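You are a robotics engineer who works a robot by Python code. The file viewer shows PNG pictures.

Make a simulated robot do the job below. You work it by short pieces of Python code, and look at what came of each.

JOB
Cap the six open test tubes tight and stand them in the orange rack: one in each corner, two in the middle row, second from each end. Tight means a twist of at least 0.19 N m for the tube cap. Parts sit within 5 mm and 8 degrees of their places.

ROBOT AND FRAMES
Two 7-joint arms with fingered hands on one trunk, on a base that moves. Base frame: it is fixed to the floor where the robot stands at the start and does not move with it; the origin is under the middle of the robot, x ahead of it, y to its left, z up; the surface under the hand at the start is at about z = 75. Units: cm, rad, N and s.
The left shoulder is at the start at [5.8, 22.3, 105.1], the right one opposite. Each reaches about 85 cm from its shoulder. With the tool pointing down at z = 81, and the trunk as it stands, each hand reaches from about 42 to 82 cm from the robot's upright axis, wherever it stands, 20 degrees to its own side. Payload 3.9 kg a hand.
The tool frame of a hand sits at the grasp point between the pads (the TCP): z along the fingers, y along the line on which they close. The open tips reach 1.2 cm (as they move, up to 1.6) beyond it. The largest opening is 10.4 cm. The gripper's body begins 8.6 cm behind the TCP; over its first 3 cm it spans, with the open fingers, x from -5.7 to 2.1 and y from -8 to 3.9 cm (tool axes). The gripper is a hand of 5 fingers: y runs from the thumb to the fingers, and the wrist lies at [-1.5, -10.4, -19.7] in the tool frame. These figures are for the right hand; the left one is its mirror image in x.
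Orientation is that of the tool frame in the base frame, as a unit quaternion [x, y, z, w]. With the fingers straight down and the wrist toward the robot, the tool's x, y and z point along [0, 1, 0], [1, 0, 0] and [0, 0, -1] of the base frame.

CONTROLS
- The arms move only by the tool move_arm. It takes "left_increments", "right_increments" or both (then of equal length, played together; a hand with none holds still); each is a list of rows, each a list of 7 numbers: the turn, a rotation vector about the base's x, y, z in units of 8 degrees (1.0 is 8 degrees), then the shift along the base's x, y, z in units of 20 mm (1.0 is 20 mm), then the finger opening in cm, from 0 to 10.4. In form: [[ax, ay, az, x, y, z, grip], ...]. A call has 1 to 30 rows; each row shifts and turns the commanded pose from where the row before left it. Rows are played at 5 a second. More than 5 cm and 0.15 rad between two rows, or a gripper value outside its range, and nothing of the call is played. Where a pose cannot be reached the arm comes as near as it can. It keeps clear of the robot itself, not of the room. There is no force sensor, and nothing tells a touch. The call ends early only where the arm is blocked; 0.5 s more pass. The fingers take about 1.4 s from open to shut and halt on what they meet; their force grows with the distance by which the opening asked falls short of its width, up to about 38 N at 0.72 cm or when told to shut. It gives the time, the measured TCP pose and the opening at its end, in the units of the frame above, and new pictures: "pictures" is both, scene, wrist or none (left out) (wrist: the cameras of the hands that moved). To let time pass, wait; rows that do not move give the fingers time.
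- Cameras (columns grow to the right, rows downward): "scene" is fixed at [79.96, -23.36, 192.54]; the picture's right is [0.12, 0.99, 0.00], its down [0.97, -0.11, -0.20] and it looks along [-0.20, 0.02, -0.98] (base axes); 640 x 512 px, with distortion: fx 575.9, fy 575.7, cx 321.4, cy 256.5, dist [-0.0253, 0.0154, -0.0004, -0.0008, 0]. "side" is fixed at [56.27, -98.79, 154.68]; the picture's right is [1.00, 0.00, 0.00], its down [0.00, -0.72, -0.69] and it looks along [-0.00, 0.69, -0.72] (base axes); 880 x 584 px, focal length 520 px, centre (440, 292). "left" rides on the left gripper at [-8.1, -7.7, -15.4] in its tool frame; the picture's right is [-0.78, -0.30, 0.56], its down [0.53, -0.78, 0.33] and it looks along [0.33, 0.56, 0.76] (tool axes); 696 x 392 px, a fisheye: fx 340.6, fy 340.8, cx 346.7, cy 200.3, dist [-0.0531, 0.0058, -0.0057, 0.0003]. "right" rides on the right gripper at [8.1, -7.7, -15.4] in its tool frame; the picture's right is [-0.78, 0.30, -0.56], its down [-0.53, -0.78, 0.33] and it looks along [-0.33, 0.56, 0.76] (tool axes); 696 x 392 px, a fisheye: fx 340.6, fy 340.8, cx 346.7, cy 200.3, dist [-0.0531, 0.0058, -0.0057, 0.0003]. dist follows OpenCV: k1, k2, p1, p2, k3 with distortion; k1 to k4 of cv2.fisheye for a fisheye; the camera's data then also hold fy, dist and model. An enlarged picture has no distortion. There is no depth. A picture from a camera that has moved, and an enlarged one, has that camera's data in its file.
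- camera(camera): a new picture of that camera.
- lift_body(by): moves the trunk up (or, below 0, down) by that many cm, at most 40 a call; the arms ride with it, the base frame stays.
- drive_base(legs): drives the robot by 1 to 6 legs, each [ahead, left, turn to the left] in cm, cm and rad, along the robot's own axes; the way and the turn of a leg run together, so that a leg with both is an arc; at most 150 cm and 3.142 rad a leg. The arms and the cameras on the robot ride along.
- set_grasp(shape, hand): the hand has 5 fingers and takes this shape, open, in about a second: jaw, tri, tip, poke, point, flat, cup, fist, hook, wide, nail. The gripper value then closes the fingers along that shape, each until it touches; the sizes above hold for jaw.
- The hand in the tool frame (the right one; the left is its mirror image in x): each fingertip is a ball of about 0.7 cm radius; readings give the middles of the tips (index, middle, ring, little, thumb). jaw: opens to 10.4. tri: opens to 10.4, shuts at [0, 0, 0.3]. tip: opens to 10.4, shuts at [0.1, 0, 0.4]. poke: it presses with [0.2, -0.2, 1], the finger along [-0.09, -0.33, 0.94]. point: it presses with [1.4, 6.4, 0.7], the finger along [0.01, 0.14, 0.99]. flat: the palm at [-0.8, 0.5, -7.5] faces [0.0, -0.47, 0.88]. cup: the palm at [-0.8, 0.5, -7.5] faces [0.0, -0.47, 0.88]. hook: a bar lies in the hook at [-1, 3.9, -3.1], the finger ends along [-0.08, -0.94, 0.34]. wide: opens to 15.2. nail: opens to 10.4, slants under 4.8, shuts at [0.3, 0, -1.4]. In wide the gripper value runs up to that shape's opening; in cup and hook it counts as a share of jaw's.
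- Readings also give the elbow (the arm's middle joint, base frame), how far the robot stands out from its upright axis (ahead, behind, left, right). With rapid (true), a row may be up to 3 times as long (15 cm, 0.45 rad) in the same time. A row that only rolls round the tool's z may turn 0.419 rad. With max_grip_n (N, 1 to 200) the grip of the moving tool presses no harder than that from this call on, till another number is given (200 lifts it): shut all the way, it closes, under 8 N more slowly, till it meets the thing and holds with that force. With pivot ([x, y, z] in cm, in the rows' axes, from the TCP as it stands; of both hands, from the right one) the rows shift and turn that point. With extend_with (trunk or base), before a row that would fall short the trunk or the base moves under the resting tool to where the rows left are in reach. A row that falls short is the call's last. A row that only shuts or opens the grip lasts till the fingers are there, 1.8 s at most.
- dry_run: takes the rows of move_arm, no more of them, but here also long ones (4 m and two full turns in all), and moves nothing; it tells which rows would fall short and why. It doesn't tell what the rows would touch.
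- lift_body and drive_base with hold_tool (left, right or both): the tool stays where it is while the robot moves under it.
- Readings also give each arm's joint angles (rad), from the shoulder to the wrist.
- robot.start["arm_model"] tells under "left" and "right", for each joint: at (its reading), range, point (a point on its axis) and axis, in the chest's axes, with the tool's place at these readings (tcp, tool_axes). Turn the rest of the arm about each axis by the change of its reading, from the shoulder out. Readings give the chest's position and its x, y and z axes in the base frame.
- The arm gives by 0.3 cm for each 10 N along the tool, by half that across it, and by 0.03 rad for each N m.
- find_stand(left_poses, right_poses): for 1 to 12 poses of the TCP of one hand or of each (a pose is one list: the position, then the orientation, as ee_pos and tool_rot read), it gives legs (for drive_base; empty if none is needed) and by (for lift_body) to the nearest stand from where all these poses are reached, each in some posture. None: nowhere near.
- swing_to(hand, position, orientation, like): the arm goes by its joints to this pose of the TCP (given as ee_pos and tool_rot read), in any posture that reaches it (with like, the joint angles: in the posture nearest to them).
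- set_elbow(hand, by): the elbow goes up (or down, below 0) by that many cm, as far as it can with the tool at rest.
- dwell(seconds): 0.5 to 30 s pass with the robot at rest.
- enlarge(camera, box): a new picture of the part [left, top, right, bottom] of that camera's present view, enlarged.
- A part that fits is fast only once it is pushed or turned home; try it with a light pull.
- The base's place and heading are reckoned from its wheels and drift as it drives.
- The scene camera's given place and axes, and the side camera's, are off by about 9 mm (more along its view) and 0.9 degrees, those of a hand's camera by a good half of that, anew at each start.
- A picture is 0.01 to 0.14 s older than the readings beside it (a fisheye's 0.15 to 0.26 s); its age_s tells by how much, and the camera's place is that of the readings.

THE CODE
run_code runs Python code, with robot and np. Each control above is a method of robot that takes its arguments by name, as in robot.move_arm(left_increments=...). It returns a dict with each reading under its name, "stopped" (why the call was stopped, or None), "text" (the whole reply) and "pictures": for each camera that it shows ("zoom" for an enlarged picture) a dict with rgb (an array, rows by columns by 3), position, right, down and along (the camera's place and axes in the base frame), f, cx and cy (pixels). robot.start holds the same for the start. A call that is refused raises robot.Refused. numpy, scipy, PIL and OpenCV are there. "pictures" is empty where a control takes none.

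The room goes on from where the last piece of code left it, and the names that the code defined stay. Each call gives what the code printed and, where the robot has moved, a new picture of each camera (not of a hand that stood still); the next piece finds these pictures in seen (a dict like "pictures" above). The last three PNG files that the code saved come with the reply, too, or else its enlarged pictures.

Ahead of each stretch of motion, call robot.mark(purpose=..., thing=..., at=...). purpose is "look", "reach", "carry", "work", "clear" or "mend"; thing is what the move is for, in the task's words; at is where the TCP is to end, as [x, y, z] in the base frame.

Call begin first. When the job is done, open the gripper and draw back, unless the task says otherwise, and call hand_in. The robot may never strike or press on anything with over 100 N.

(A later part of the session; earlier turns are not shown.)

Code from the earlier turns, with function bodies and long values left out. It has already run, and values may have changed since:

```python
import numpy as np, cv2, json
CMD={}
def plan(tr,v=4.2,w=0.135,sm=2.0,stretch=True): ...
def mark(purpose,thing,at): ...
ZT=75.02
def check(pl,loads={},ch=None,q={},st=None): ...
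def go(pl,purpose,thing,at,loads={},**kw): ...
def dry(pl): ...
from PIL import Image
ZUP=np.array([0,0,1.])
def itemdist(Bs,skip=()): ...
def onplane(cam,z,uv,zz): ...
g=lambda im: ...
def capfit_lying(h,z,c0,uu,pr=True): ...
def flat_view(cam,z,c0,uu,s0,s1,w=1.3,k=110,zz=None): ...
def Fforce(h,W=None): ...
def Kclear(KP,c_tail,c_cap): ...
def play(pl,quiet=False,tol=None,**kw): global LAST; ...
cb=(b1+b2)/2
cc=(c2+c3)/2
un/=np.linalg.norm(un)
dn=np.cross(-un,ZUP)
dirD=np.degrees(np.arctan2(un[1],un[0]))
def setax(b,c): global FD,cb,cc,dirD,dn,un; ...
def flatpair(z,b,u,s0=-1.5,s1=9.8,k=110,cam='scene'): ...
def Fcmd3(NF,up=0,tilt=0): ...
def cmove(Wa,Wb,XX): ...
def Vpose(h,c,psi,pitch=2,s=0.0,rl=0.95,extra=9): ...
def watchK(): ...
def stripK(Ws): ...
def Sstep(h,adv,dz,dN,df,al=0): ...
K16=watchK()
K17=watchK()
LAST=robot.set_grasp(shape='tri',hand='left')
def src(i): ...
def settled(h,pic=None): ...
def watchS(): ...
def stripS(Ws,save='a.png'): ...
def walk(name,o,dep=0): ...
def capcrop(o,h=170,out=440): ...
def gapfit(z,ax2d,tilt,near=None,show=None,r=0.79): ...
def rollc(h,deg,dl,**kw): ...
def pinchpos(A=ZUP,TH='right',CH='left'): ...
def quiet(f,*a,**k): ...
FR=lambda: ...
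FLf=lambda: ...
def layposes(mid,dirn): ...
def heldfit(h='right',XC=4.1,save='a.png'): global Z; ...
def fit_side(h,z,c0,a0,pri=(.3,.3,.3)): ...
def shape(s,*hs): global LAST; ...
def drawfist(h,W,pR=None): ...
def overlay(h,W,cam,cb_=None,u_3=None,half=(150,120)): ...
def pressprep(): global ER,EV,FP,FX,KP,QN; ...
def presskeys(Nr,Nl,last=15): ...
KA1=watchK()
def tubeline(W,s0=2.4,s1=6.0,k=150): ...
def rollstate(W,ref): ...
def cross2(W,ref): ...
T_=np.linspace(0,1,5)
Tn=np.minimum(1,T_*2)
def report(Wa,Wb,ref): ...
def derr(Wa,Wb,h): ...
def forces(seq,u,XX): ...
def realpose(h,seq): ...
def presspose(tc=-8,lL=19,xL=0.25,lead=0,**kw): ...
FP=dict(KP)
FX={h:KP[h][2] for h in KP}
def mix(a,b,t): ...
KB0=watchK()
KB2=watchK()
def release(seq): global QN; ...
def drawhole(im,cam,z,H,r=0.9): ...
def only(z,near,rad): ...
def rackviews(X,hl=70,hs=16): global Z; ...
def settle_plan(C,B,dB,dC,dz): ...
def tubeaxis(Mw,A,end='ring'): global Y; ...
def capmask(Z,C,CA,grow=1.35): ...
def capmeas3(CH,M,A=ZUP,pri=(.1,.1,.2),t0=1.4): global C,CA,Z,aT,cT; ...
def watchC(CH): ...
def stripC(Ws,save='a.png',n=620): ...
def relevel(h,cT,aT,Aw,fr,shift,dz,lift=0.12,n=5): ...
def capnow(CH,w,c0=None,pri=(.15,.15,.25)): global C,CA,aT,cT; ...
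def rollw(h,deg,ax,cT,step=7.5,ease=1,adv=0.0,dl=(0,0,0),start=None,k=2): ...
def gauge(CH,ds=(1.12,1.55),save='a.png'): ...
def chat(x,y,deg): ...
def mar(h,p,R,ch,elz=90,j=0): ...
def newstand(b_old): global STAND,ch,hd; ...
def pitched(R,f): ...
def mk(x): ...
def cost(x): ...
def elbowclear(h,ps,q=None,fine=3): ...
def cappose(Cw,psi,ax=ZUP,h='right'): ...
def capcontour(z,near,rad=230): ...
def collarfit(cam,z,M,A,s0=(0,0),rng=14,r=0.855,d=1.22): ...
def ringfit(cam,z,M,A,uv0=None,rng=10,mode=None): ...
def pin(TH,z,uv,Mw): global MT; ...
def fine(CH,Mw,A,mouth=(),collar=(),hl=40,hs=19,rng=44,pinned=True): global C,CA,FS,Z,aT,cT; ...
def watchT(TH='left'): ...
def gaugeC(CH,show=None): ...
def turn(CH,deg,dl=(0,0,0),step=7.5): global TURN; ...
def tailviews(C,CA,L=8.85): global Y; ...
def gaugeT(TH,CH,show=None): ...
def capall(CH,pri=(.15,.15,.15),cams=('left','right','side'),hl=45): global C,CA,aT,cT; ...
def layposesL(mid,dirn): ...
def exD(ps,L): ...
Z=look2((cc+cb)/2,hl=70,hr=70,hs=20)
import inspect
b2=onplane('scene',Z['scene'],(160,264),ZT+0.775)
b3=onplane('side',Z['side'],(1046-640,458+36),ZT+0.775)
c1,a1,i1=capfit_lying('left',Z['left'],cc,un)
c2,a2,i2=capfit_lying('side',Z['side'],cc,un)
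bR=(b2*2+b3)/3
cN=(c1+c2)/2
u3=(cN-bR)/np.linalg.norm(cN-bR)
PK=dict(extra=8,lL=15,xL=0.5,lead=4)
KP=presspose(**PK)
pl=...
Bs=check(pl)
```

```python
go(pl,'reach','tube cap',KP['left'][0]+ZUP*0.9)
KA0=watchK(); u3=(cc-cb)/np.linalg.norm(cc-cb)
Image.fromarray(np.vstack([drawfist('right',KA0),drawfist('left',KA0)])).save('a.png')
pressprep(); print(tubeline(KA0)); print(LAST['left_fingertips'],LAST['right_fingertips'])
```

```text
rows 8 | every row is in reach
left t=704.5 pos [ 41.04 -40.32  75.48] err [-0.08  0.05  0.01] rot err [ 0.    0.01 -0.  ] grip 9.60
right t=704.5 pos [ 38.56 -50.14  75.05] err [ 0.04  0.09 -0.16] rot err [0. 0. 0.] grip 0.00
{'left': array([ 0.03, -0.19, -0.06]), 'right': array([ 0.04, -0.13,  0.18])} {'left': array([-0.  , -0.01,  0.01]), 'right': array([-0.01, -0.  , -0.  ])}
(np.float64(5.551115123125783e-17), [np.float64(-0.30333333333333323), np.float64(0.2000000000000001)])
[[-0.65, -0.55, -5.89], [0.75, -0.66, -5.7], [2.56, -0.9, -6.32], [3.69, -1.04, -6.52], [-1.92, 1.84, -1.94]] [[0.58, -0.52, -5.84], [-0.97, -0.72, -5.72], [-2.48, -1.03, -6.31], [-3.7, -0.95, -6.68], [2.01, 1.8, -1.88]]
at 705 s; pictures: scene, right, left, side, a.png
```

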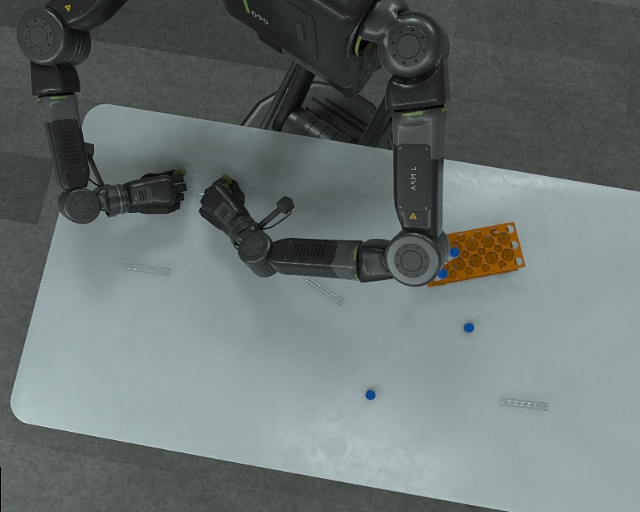

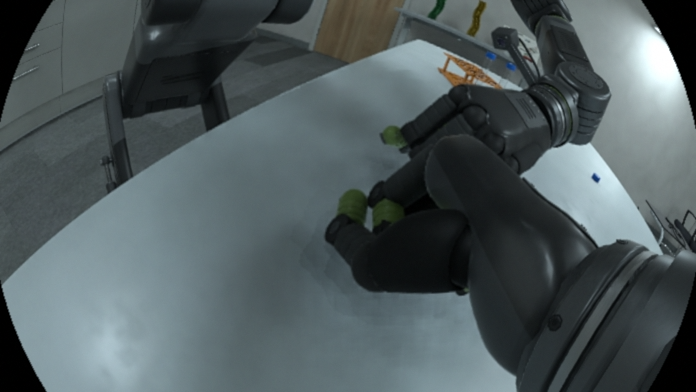

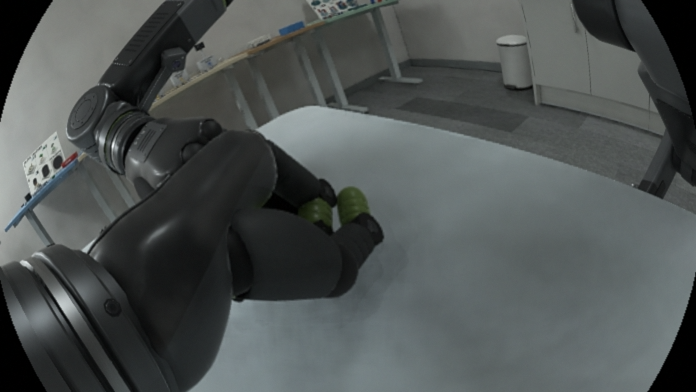

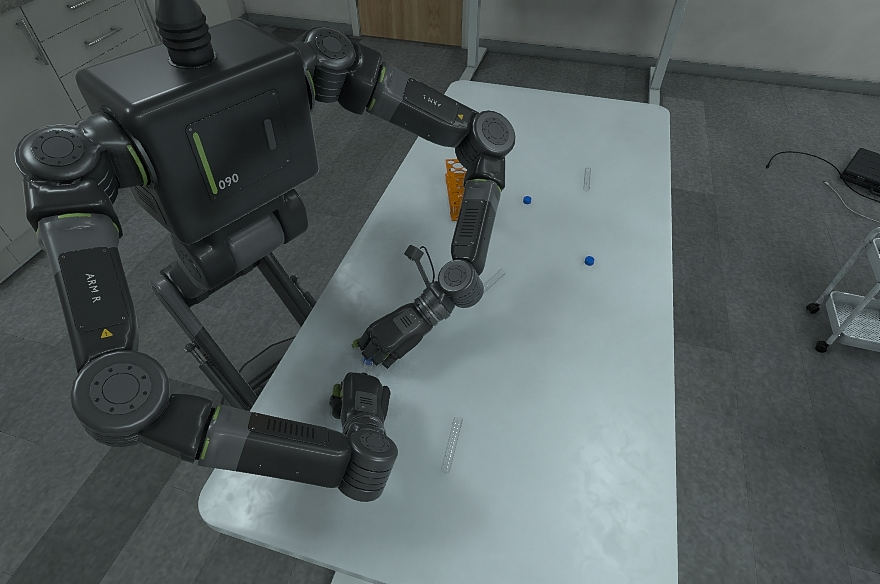

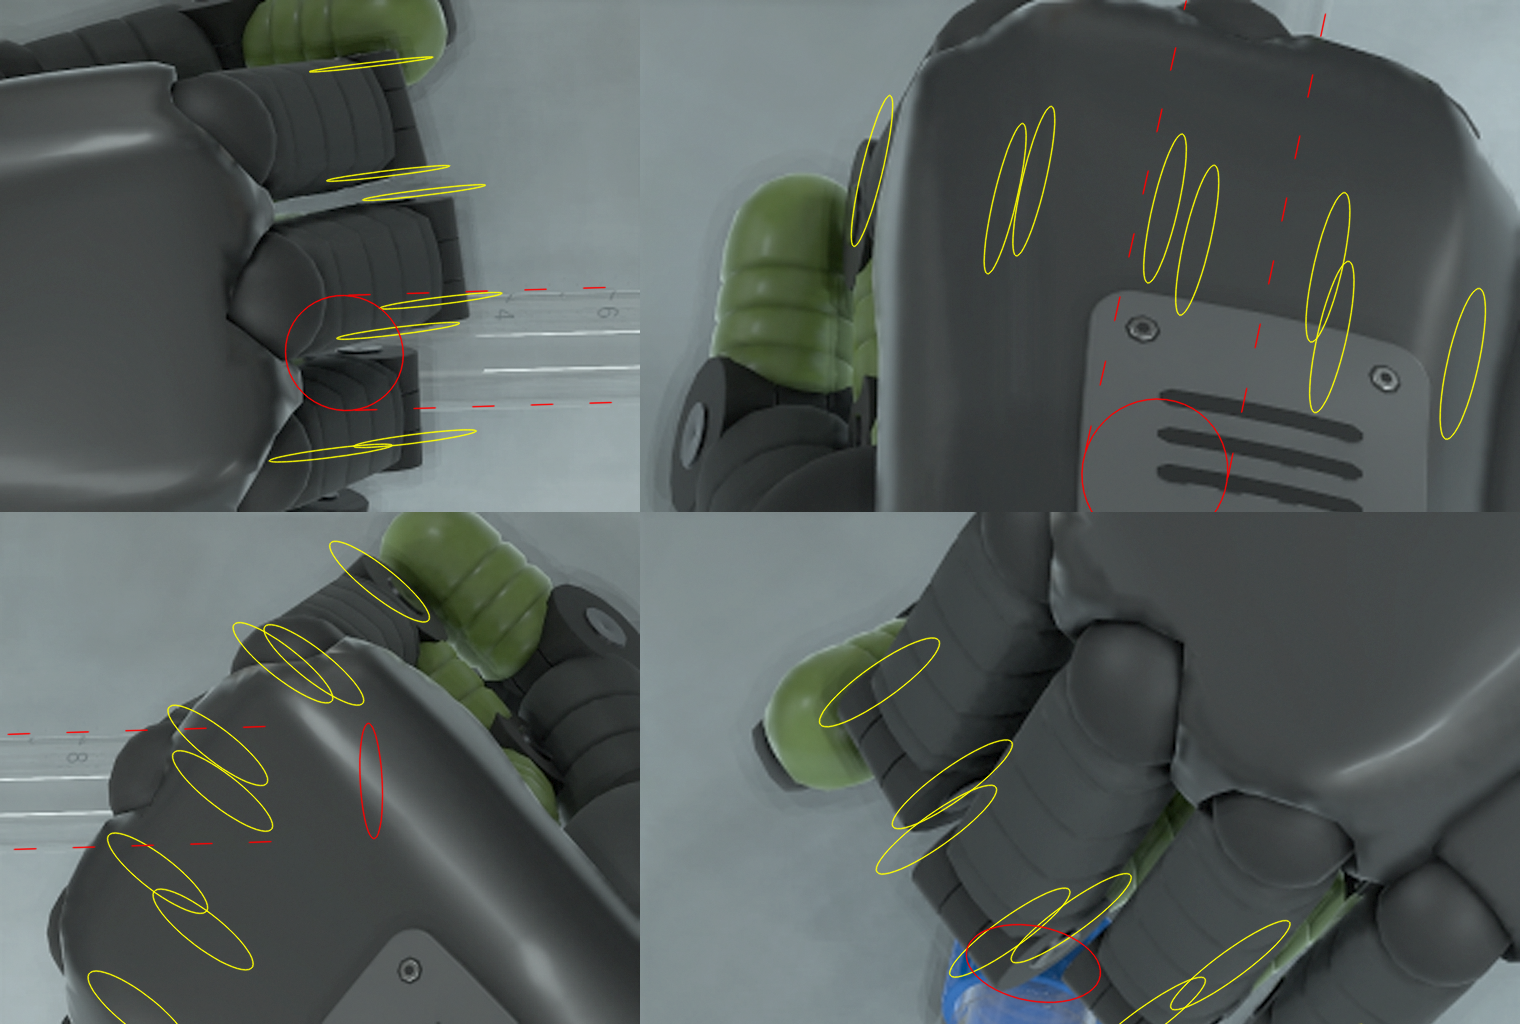

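```python
Image.fromarray(np.vstack([np.hstack([overlay('right',W_,cam) for W_ in(K16,KB0,KA0)]) for cam in('scene','side')])).save('a.png')
Image.fromarray(np.vstack([np.hstack([overlay('left',W_,cam) for W_ in(K16,KB0,KA0)]) for cam in('scene','side')])).save('b.png')
print([W_['rd']['left_grip_width'] for W_ in(K16,KB0,KB2,KA0)],[W_['rd']['right_grip_width'] for W_ in(K16,KB0,KB2,KA0)])
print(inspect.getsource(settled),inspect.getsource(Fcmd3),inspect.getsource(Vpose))
```

```text
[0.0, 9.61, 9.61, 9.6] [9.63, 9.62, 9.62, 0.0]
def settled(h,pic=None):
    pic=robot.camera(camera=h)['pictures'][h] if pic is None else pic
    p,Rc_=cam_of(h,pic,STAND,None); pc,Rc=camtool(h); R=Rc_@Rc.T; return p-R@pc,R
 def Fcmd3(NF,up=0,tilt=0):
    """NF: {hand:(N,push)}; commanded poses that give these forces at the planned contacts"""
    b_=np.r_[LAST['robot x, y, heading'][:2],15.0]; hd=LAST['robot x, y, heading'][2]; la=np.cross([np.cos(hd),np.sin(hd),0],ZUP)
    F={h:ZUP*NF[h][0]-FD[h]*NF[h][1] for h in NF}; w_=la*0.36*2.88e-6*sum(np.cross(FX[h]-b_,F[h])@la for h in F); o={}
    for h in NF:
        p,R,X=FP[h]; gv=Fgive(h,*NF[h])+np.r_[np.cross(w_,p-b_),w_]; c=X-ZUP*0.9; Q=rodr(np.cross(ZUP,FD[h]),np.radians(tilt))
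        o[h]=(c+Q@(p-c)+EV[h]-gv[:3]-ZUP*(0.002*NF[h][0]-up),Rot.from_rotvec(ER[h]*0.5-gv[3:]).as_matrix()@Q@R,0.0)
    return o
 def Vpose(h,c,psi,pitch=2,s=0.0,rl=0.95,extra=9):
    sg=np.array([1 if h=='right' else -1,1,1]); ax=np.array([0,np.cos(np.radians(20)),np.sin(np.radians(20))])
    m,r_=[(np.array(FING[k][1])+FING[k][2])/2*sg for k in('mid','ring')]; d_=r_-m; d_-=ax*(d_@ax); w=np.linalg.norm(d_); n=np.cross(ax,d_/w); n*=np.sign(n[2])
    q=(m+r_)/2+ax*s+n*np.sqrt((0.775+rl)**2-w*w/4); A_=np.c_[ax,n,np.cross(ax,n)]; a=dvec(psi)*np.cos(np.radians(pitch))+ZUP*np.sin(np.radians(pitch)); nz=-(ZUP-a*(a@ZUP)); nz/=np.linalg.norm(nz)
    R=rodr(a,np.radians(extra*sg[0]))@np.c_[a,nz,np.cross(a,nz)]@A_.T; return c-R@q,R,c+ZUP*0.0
at 705 s; pictures: a.png, b.png
```

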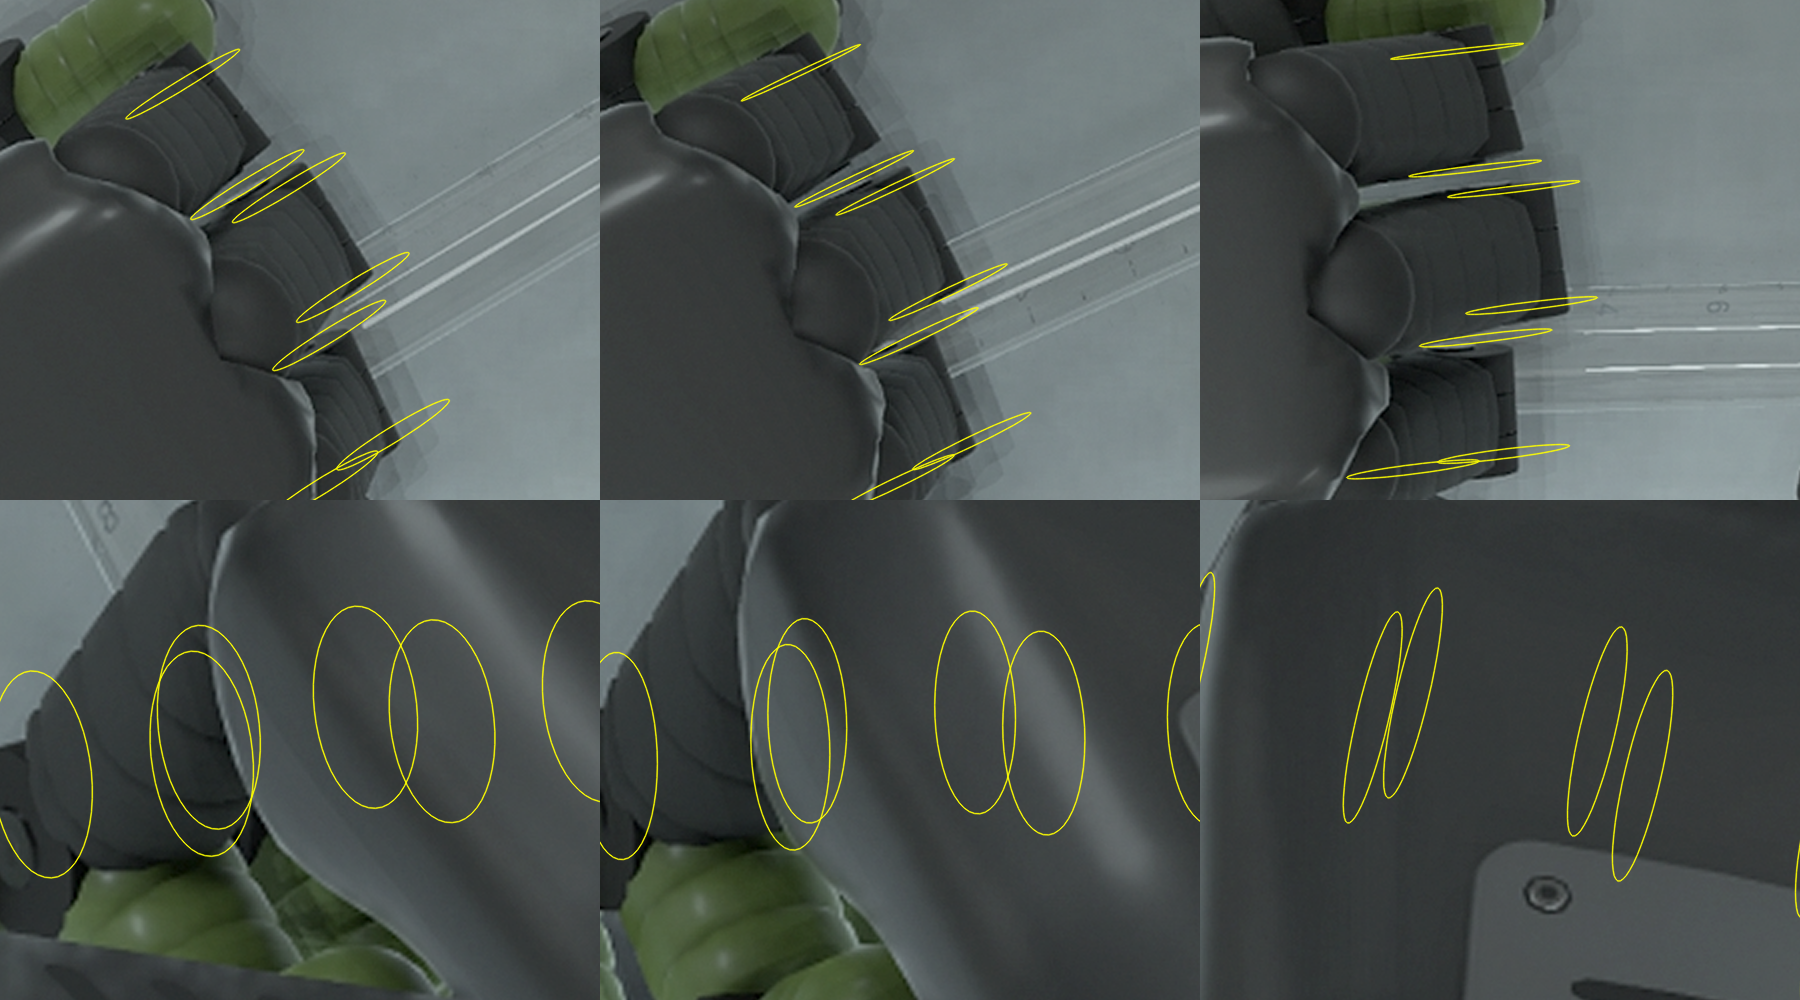

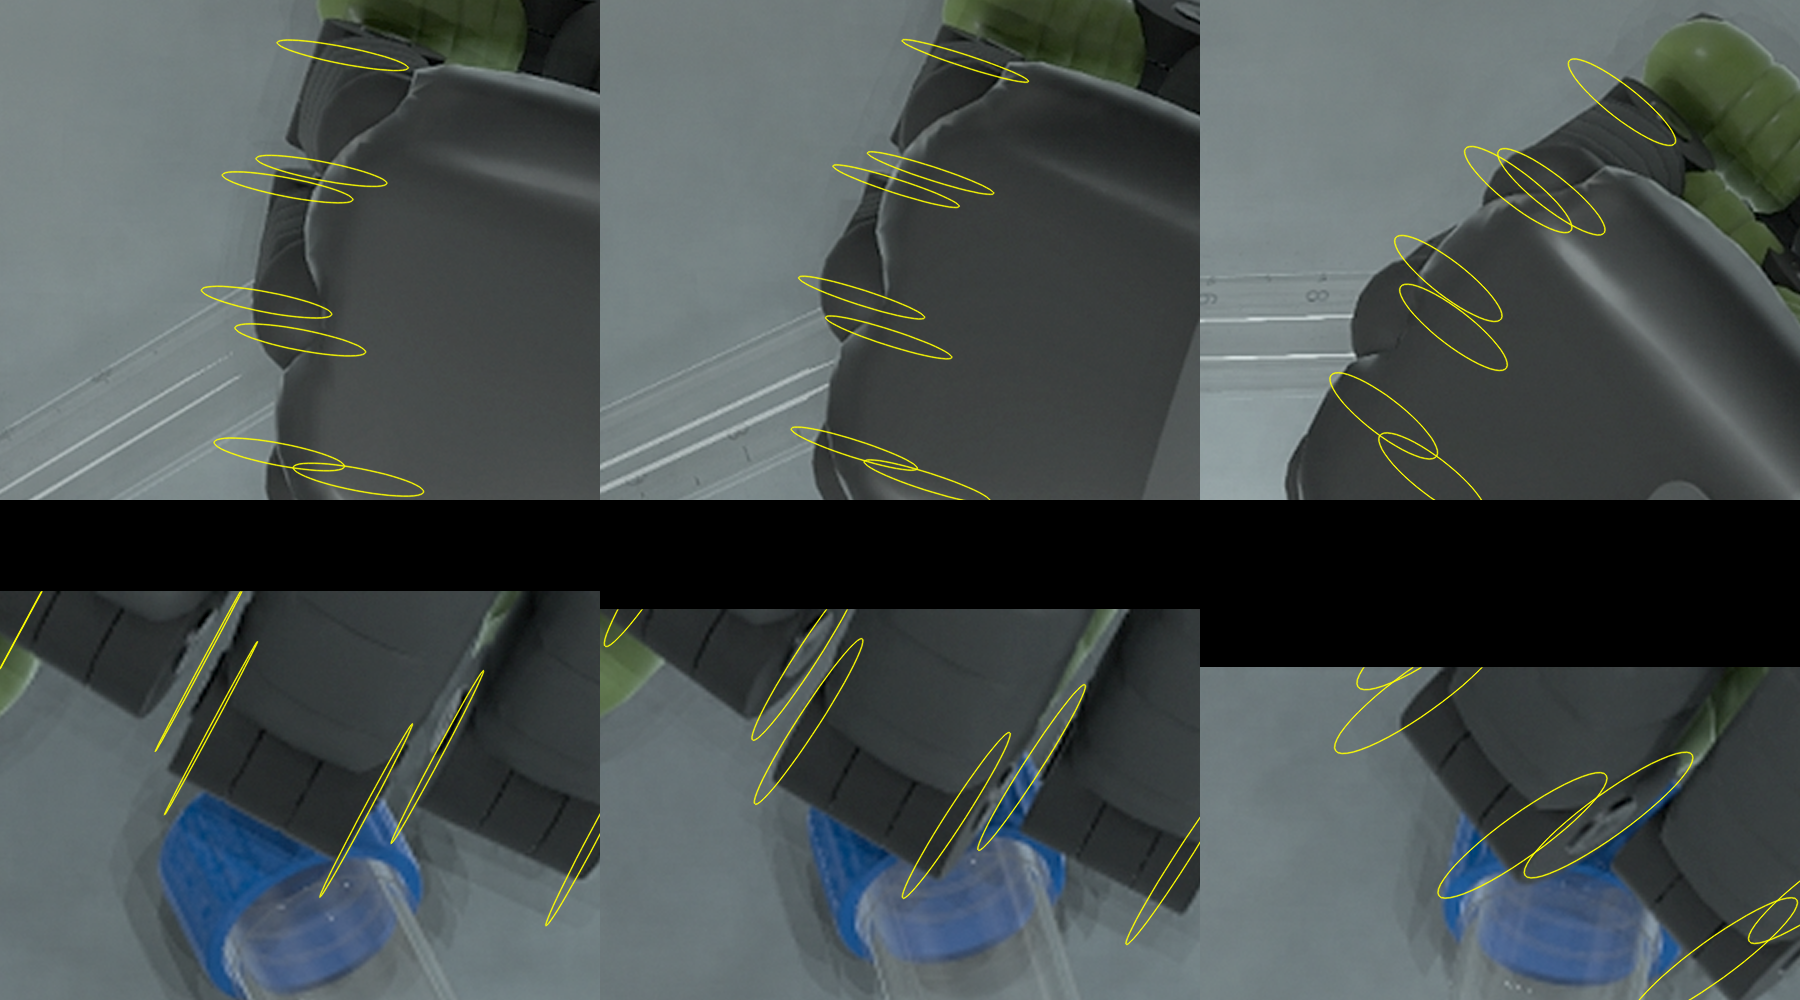

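```python
pl=presskeys(34,34)
for h in pl: print(h,(pl[h][-1][0]-FP[h][0]).round(2),(K17['cmd'][h][0]-K16['cmd'][h][0]).round(2),(pl[h][-1][0]-CMD[h][0]).round(2))
go(pl,'work','tube cap',FP['left'][0])
KA1=watchK(); report(KA0,KA1,KA0); forces([KA0,KA1],un,FX)
```

```text
left [-0.98  0.12 -1.87] [-1.16 -0.33 -2.57] [-0.98  0.12 -2.77]
right [-0.09 -0.2  -1.44] [-0.13  0.16 -2.15] [-0.09 -0.2  -2.54]
rows 10 | every row is in reach
left t=707.0 pos [ 40.59 -40.62  74.39] err [ 0.45 -0.37  1.69] rot err [-0.04  0.    0.01] grip 9.60
right t=707.0 pos [ 38.45 -50.14  74.09] err [0.03 0.28 1.42] rot err [ 0.01 -0.05  0.  ] grip 0.00
right tcp [-0.16  0.02 -0.91] corr [-0.05  0.02  0.05] contact fwd -0.16 ax 0.01 up -0.89 | d(err) [-0.06  0.21  1.63] along FD -0.08
left tcp [-0.51 -0.32 -0.69] corr [-0.06 -0.02  0.4 ] contact fwd 0.49 ax -0.34 up -0.66 | d(err) [ 0.48 -0.44  2.08] along FD -0.51
right N 38 push 12 axial 2 | give [0.06 0.15 1.6 ] [  3. -46.   5.] resid [ 0.2 -0.5 -0.   1.4  0.4  0.7] | real-plan [-0.07  0.09 -0.02] [-6. -6.  1.]
left N 36 push 9 axial 4 | give [ 0.48 -0.55  1.64] [-42.  -2.  14.] resid [ 0.7  1.   0.8  1.9 -1.  -0.7] | real-plan [-0.53 -0.25 -0.18] [-9. -1. -5.]
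tail N 37 push 11.3 ax 1 | cap N 34 push 9.1 ax -1 | twist 0.174 chi2 11.4
numpy/_core/fromnumeric.py:3860: RuntimeWarning: Mean of empty slice.
  return _methods._mean(a, axis=axis, dtype=dtype,
numpy/_core/_methods.py:144: RuntimeWarning: invalid value encountered in scalar divide
  ret = ret.dtype.type(ret / rcount)
tail moved nan cap moved nan (nan deg) highlights []
Traceback (most recent call last):
  File "code513", line 4, in <module>
    KA1=watchK(); report(KA0,KA1,KA0); forces([KA0,KA1],un,FX)
                  ~~~~~~^^^^^^^^^^^^^
  File "code396", line 7, in report
    Fest(); cross2(Wb,ref)
            ~~~~~~^^^^^^^^
  File "code395", line 14, in cross2
    tm,cm=rollstate(W,ref); b=cb+dn*tm; c=cc+dn*cm; print(crossing('left',w2r(b),(c-b)/np.linalg.norm(c-b),W['rd']))
                                                          ~~~~~~~~^^^^^^^^^^^^^^^^^^^^^^^^^^^^^^^^^^^^^^^^^^^^^^^^^
  File "code254", line 10, in crossing
    x=np.linalg.lstsq(np.c_[u_,-a],m-c0,rcond=None)[0]; n=m+a*x[1]-c0-u_*x[0]; d_=np.linalg.norm(n)
      ~~~~~~~~~~~~~~~^^^^^^^^^^^^^^^^^^^^^^^^^^^^^^
numpy.linalg.LinAlgError: SVD did not converge in Linear Least Squares
at 707 s; pictures: scene, right, left, side, a.png
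```

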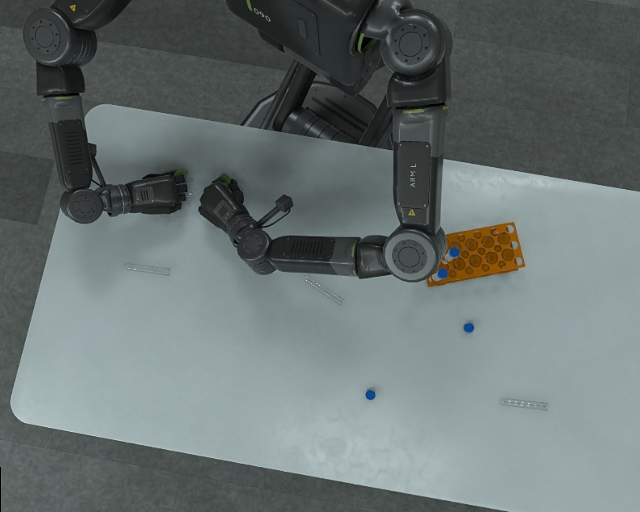

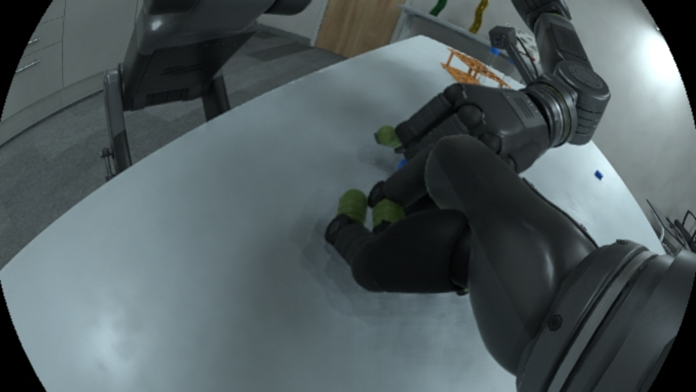

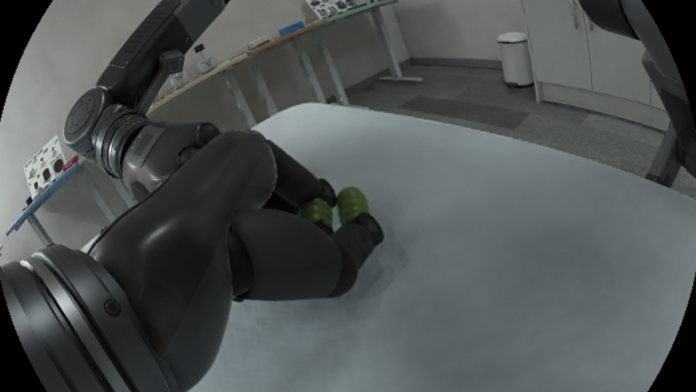

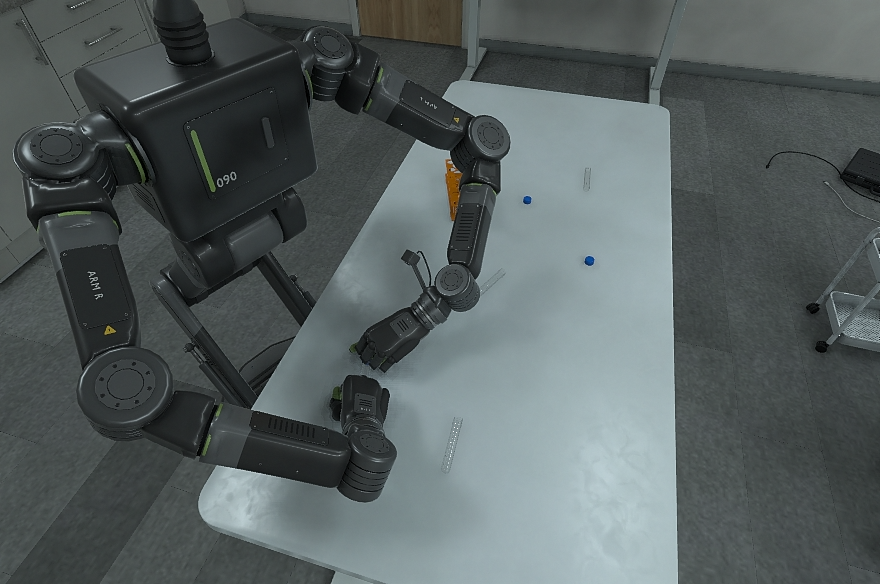

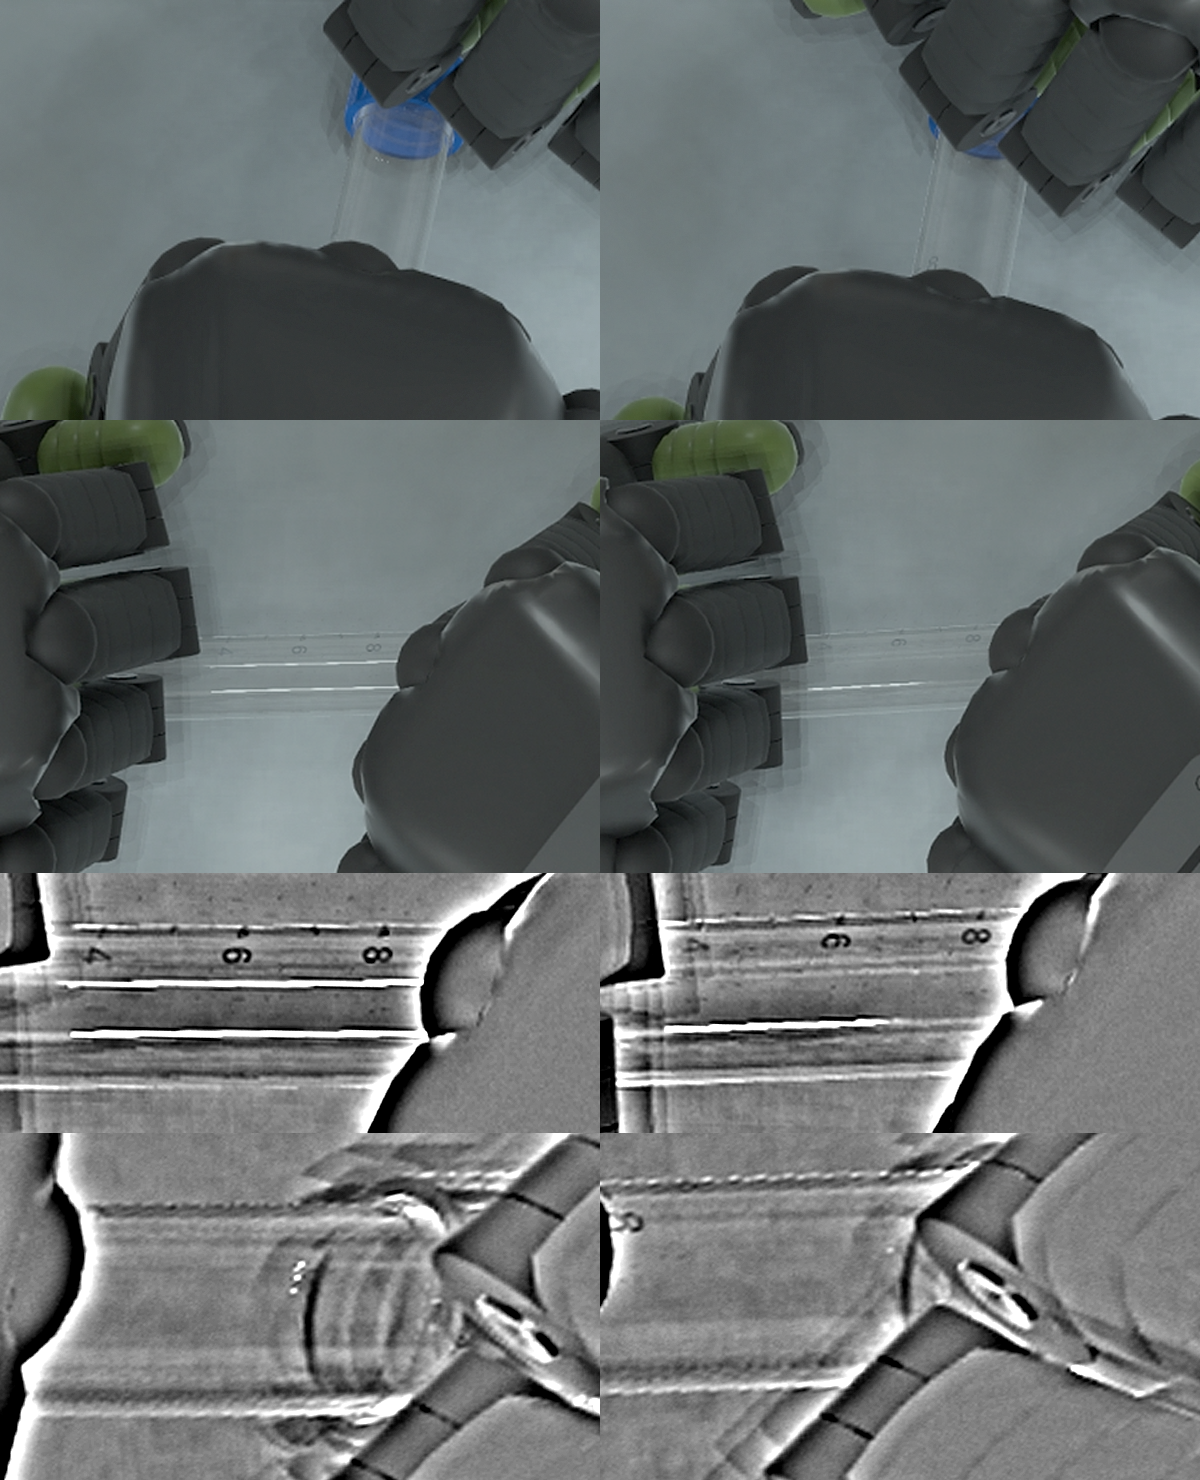

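```python
def edgeline(W,s0=2.2,s1=4.8,k=150):
    f=flat_view('scene',W['scene'],cb,un,s0,s1,w=2.2,k=k).astype(float); y=2.2-np.arange(f.shape[0])/k; ss=s0+np.arange(f.shape[1])/k; best=None; sm_=(s0+s1)/2
    for sl in np.arange(-0.06,0.2,0.002):
        sh=(sl*(ss-sm_)*k); pr=np.median([np.interp(np.arange(len(y))-d,np.arange(len(y)),f[:,j]) for j,d in list(enumerate(sh))[::4]],0); v=np.sum(np.abs(np.diff(pr))**1.5)
        if best is None or v>best[0]: best=(v,sl,pr)
    return best[1],y,best[2],sm_
def rollstate(W,ref):
    sl,y,pr,sm_=edgeline(W); s0,y,p0,_=edgeline(ref); cl=lambda p:np.clip(p-np.median(p),-40,40); a,b=cl(pr),cl(p0); m=(np.abs(y)<1.0)&(np.abs(y)>0.55)
    ds=np.arange(-0.3,1.2,0.004); sc=[np.sum(np.interp(-(y+d),-y,a)[m]*b[m]) for d in ds]; d=ds[np.argmax(sc)]; dl=sl-s0; tm,cm=d-dl*sm_,d+dl*(8.8-sm_)
    # printed numbers
    k=150; fa=flat_view('scene',ref['scene'],cb,un,2.5,6,w=1.6,k=k); fb=flat_view('scene',W['scene'],cb+dn*tm,(cc+dn*cm-cb-dn*tm)*[1,1,0]/np.linalg.norm((cc+dn*cm-cb-dn*tm)[:2]),2.5,6,w=1.6,k=k)
    Image.fromarray(np.hstack([fa[100:380],fb[100:380]])).resize((2*fa.shape[1]*3//2,280*3//2)).save('b.png')
    print('tail moved %.2f cap moved %.2f (%.0f deg)'%(tm,cm,np.degrees(cm/0.98))); return tm,cm
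cross2(KA1,KA0); forces([KA0,KA1],un,FX)
```

```text
tail moved -0.03 cap moved 0.29 (17 deg)
along tube 8.13 along link 0.50 dist 1.82 slope -9.4
right give along push 0.08 axial 0.21 up 1.63 -> N 40.1 push 16.8 ax 4.8 | per N [-0.02  0.05] per push [ 0.04 -0.01] resid [ 0.1 -0.3 -0.1  1.3 -0.   1.2]
left give along push 0.51 axial -0.40 up 2.08 -> N 44.1 push 6.8 ax 5.5 | per N [0.   0.05] per push [0.05 0.  ] resid [ 0.3  0.2  0.1  0.5 -0.7 -1. ]
at 707 s; pictures: b.png
```

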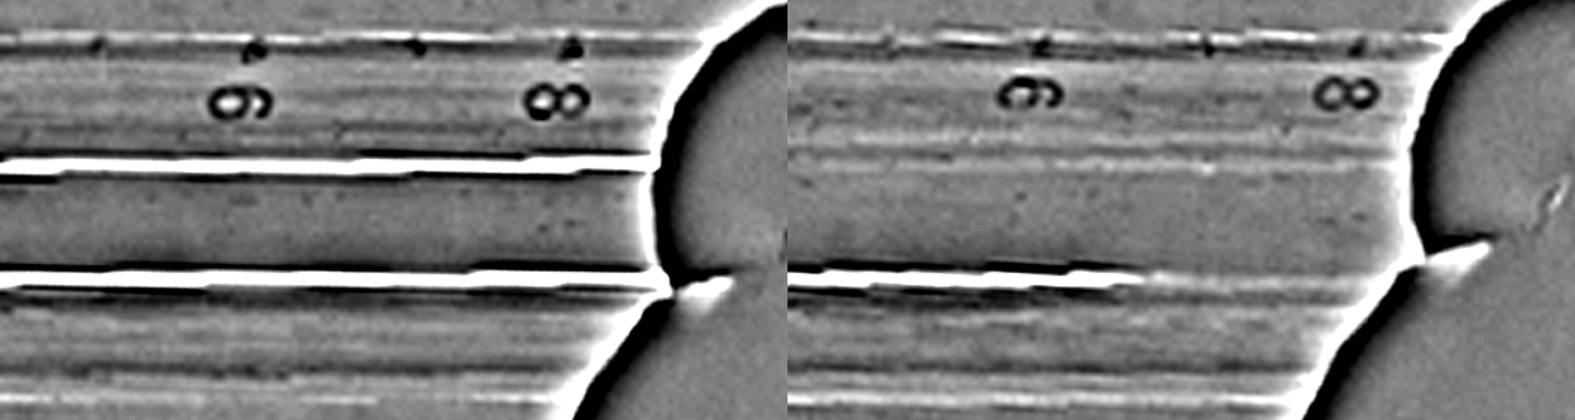

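```python
pl={'left':[Sstep('left',0.6*t,-0.06*t,0*n,6*t) for t,n in zip(T_,Tn)],'right':[Sstep('right',0.06*t,0.0*n,0*n,2*t) for t,n in zip(T_,Tn)]}
mark('work','tube cap',FP['left'][0]); play(pl)
KA2=watchK(); report(KA1,KA2,KA0); forces([KA0,KA1,KA2],un,FX)
```

```text
left t=708.6 pos [ 40.28 -40.62  74.61] err [ 0.74 -0.42  1.85] rot err [-0.03 -0.    0.02] grip 9.60
right t=708.6 pos [ 38.38 -50.13  74.13] err [-0.1   0.3   1.46] rot err [ 0.01 -0.05  0.01] grip 0.00
right tcp [-0.03 -0.05  0.  ] corr [ 0.04 -0.06 -0.04] contact fwd -0.03 ax -0.05 up 0.00 | d(err) [-0.09 -0.04  0.  ] along FD -0.09
left tcp [-0.37  0.04  0.03] corr [-0.06  0.04 -0.19] contact fwd 0.40 ax -0.02 up 0.02 | d(err) [ 0.22 -0.01 -0.03] along FD -0.22
right N 40 push 16 axial 3 | give [-0.07  0.17  1.64] [  5. -46.   7.] resid [ 0.2 -0.5 -0.2  1.   0.   0.6] | real-plan [-0.14  0.1   0.02] [-3. -7.  2.]
left N 37 push 13 axial 2 | give [ 0.77 -0.6   1.8 ] [-35.  -7.  18.] resid [ 0.4  0.3  0.1  0.4 -0.7 -0.5] | real-plan [-0.84 -0.25  0.04] [-1. -7. -8.]
tail N 39 push 16.4 ax 1 | cap N 34 push 13.1 ax -2 | twist 0.251 chi2 5.3
tail moved 0.00 cap moved 0.51 (30 deg)
along tube 8.20 along link 0.33 dist 2.01 slope -8.4
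right give along push 0.17 axial 0.16 up 1.63 -> N 40.8 push 19.3 ax 3.9 | per N [-0.02  0.05] per push [ 0.04 -0.01] resid [ 0.1 -0.2 -0.1  1.  -0.2  0.9]
left give along push 0.73 axial -0.38 up 2.04 -> N 43.3 push 11.0 ax 6.4 | per N [0.   0.05] per push [0.05 0.  ] resid [ 0.2  0.  -0.1 -0.5 -0.6 -0.8]
at 709 s; pictures: scene, left, side, a.png, b.png
```

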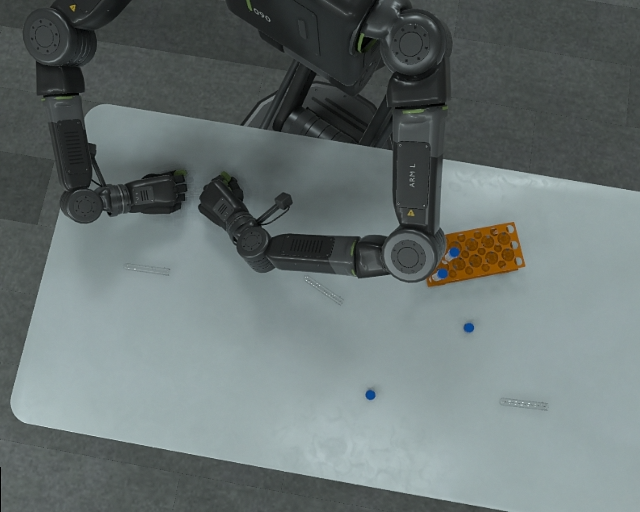

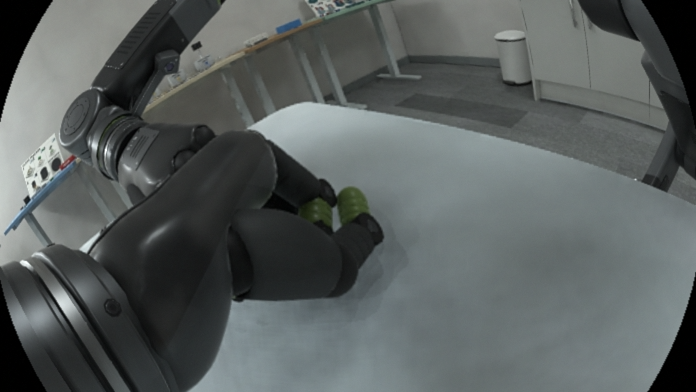

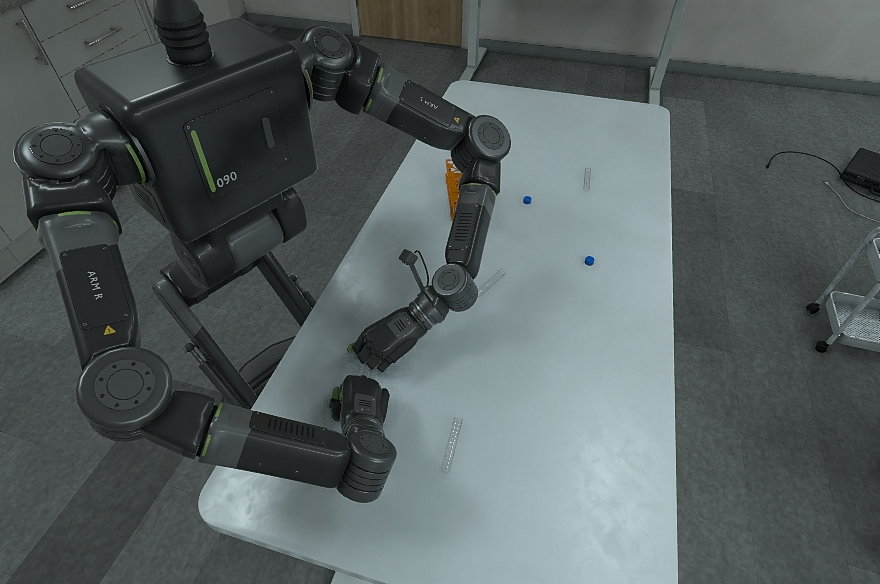

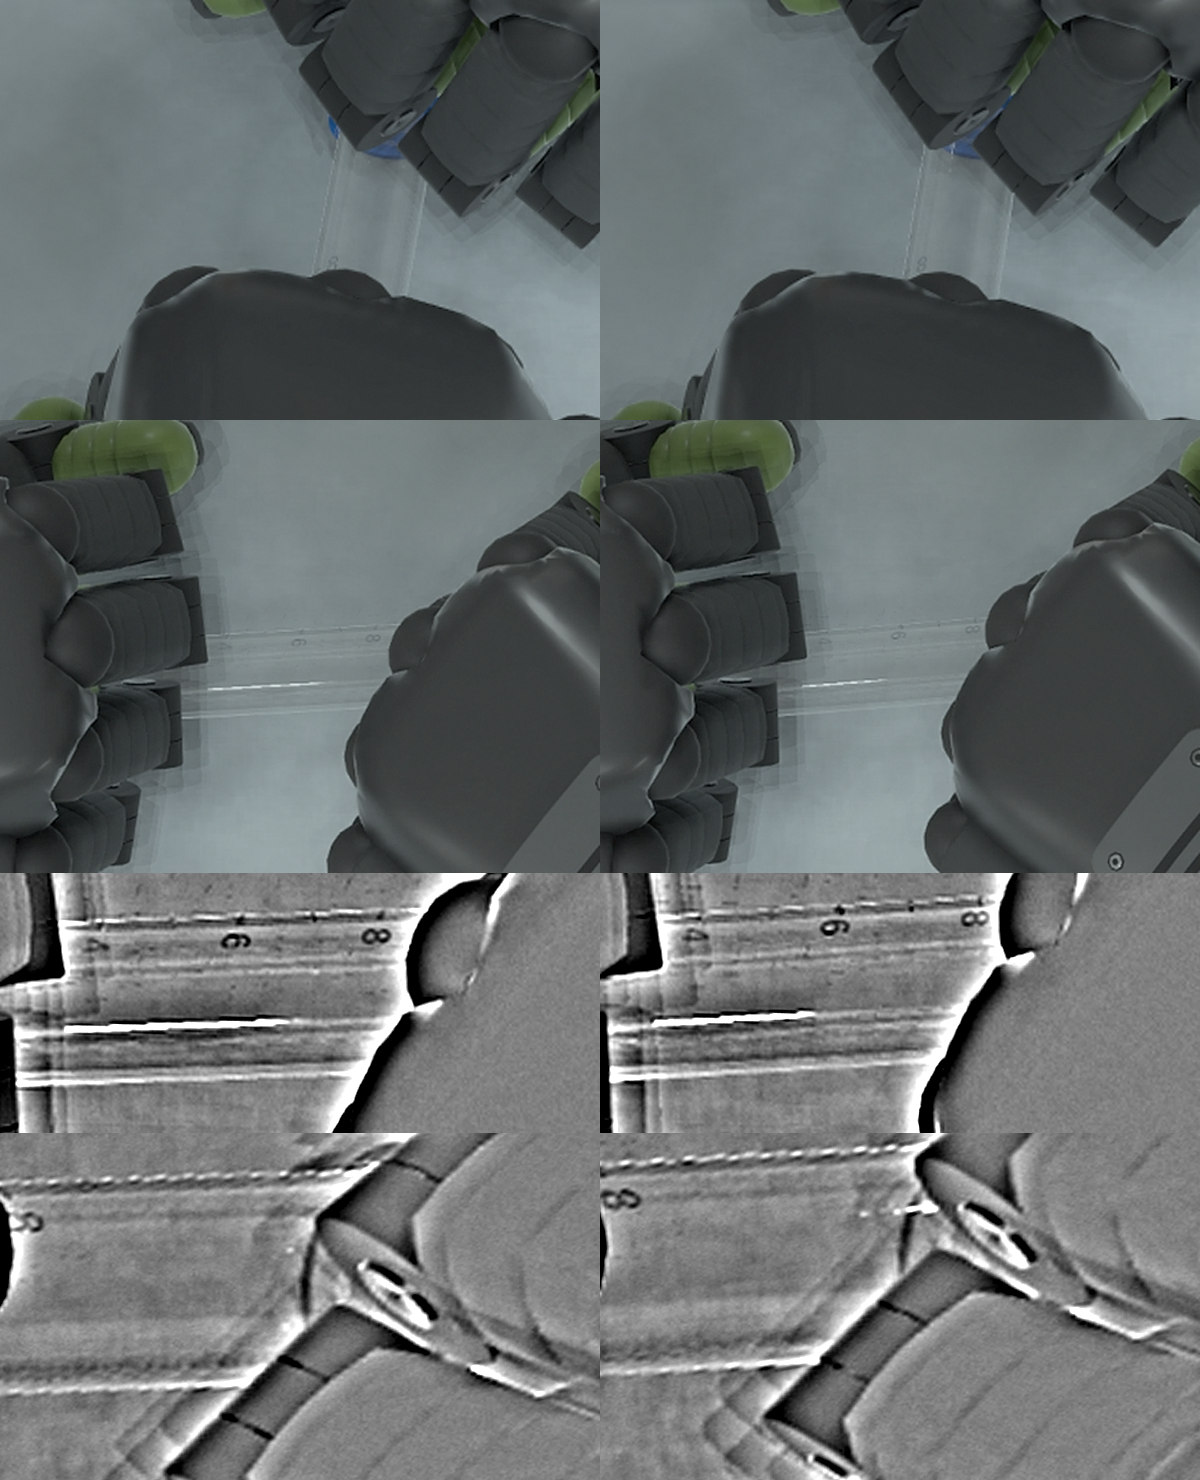

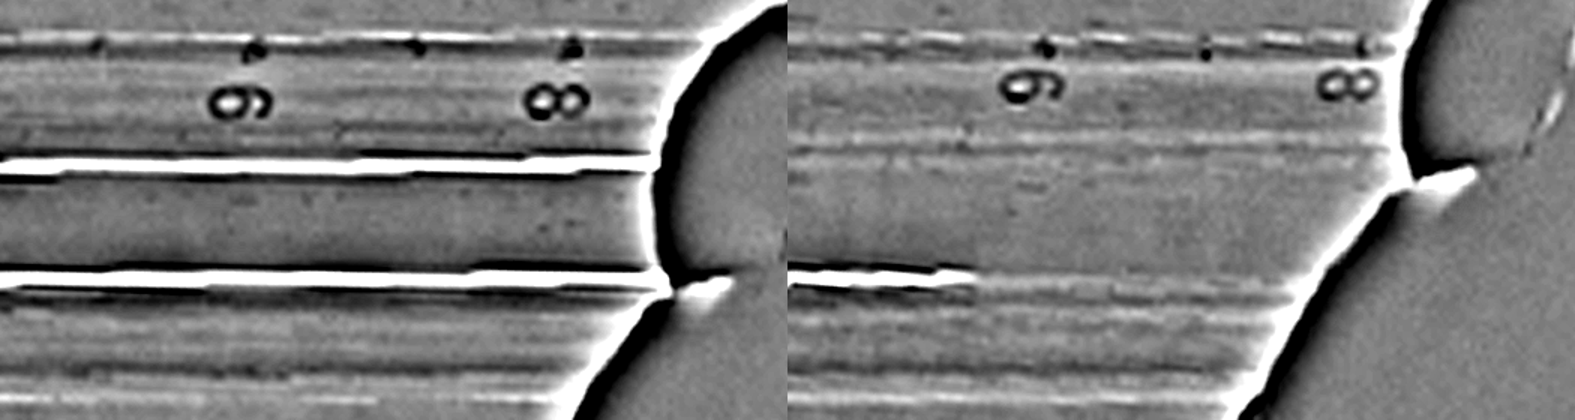

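```python
pl={'left':[Sstep('left',0.55*t,-0.05*t,0*n,5*t) for t,n in zip(T_,Tn)],'right':[Sstep('right',0.04*t,0.0*n,0*n,1.5*t) for t,n in zip(T_,Tn)]}
mark('work','tube cap',FP['left'][0]); play(pl)
KA3=watchK(); report(KA2,KA3,KA0); forces([KA0,KA1,KA2,KA3],un,FX)
```

```text
left t=709.9 pos [ 39.53 -40.64  74.62] err [ 0.54 -0.48  1.81] rot err [-0.03 -0.01  0.02] grip 9.60
right t=709.9 pos [ 38.47 -50.07  74.16] err [-0.05  0.36  1.49] rot err [ 0.01 -0.04  0.01] grip 0.00
right tcp [ 0.16 -0.01 -0.  ] corr [ 0.07 -0.07 -0.03] contact fwd 0.17 ax 0.00 up -0.01 | d(err) [ 0.12 -0.01 -0.  ] along FD 0.12
left tcp [-0.62  0.11  0.15] corr [0.13 0.13 0.14] contact fwd 0.64 ax 0.04 up 0.15 | d(err) [-0.07  0.07  0.1 ] along FD 0.07
right N 40 push 15 axial 4 | give [-0.02  0.23  1.67] [  5. -44.   8.] resid [ 0.2 -0.5 -0.3  0.9 -0.2  0.7] | real-plan [-0.05  0.16  0.05] [-3. -5.  3.]
left N 35 push 11 axial -0 | give [ 0.57 -0.67  1.76] [-32.  -9.  18.] resid [ 1.1  0.7 -0.3  0.4 -1.8 -1.3] | real-plan [-1.59 -0.27  0.05] [  2. -11. -13.]
tail N 38 push 14.2 ax 3 | cap N 33 push 11.3 ax -4 | twist 0.218 chi2 8.9
tail moved -0.17 cap moved 1.03 (60 deg)
along tube 8.40 along link -0.02 dist 1.98 slope -7.4
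right give along push 0.05 axial 0.16 up 1.63 -> N 39.8 push 15.8 ax 4.0 | per N [-0.02  0.05] per push [ 0.04 -0.01] resid [ 0.1 -0.1 -0.1  0.9 -0.2  0.5]
left give along push 0.66 axial -0.32 up 2.14 -> N 46.0 push 9.5 ax 8.8 | per N [0.01 0.05] per push [0.05 0.  ] resid [ 0.2 -0.1 -0.5 -1.4 -2.  -0.8]
at 710 s; pictures: scene, left, side, a.png, b.png
```

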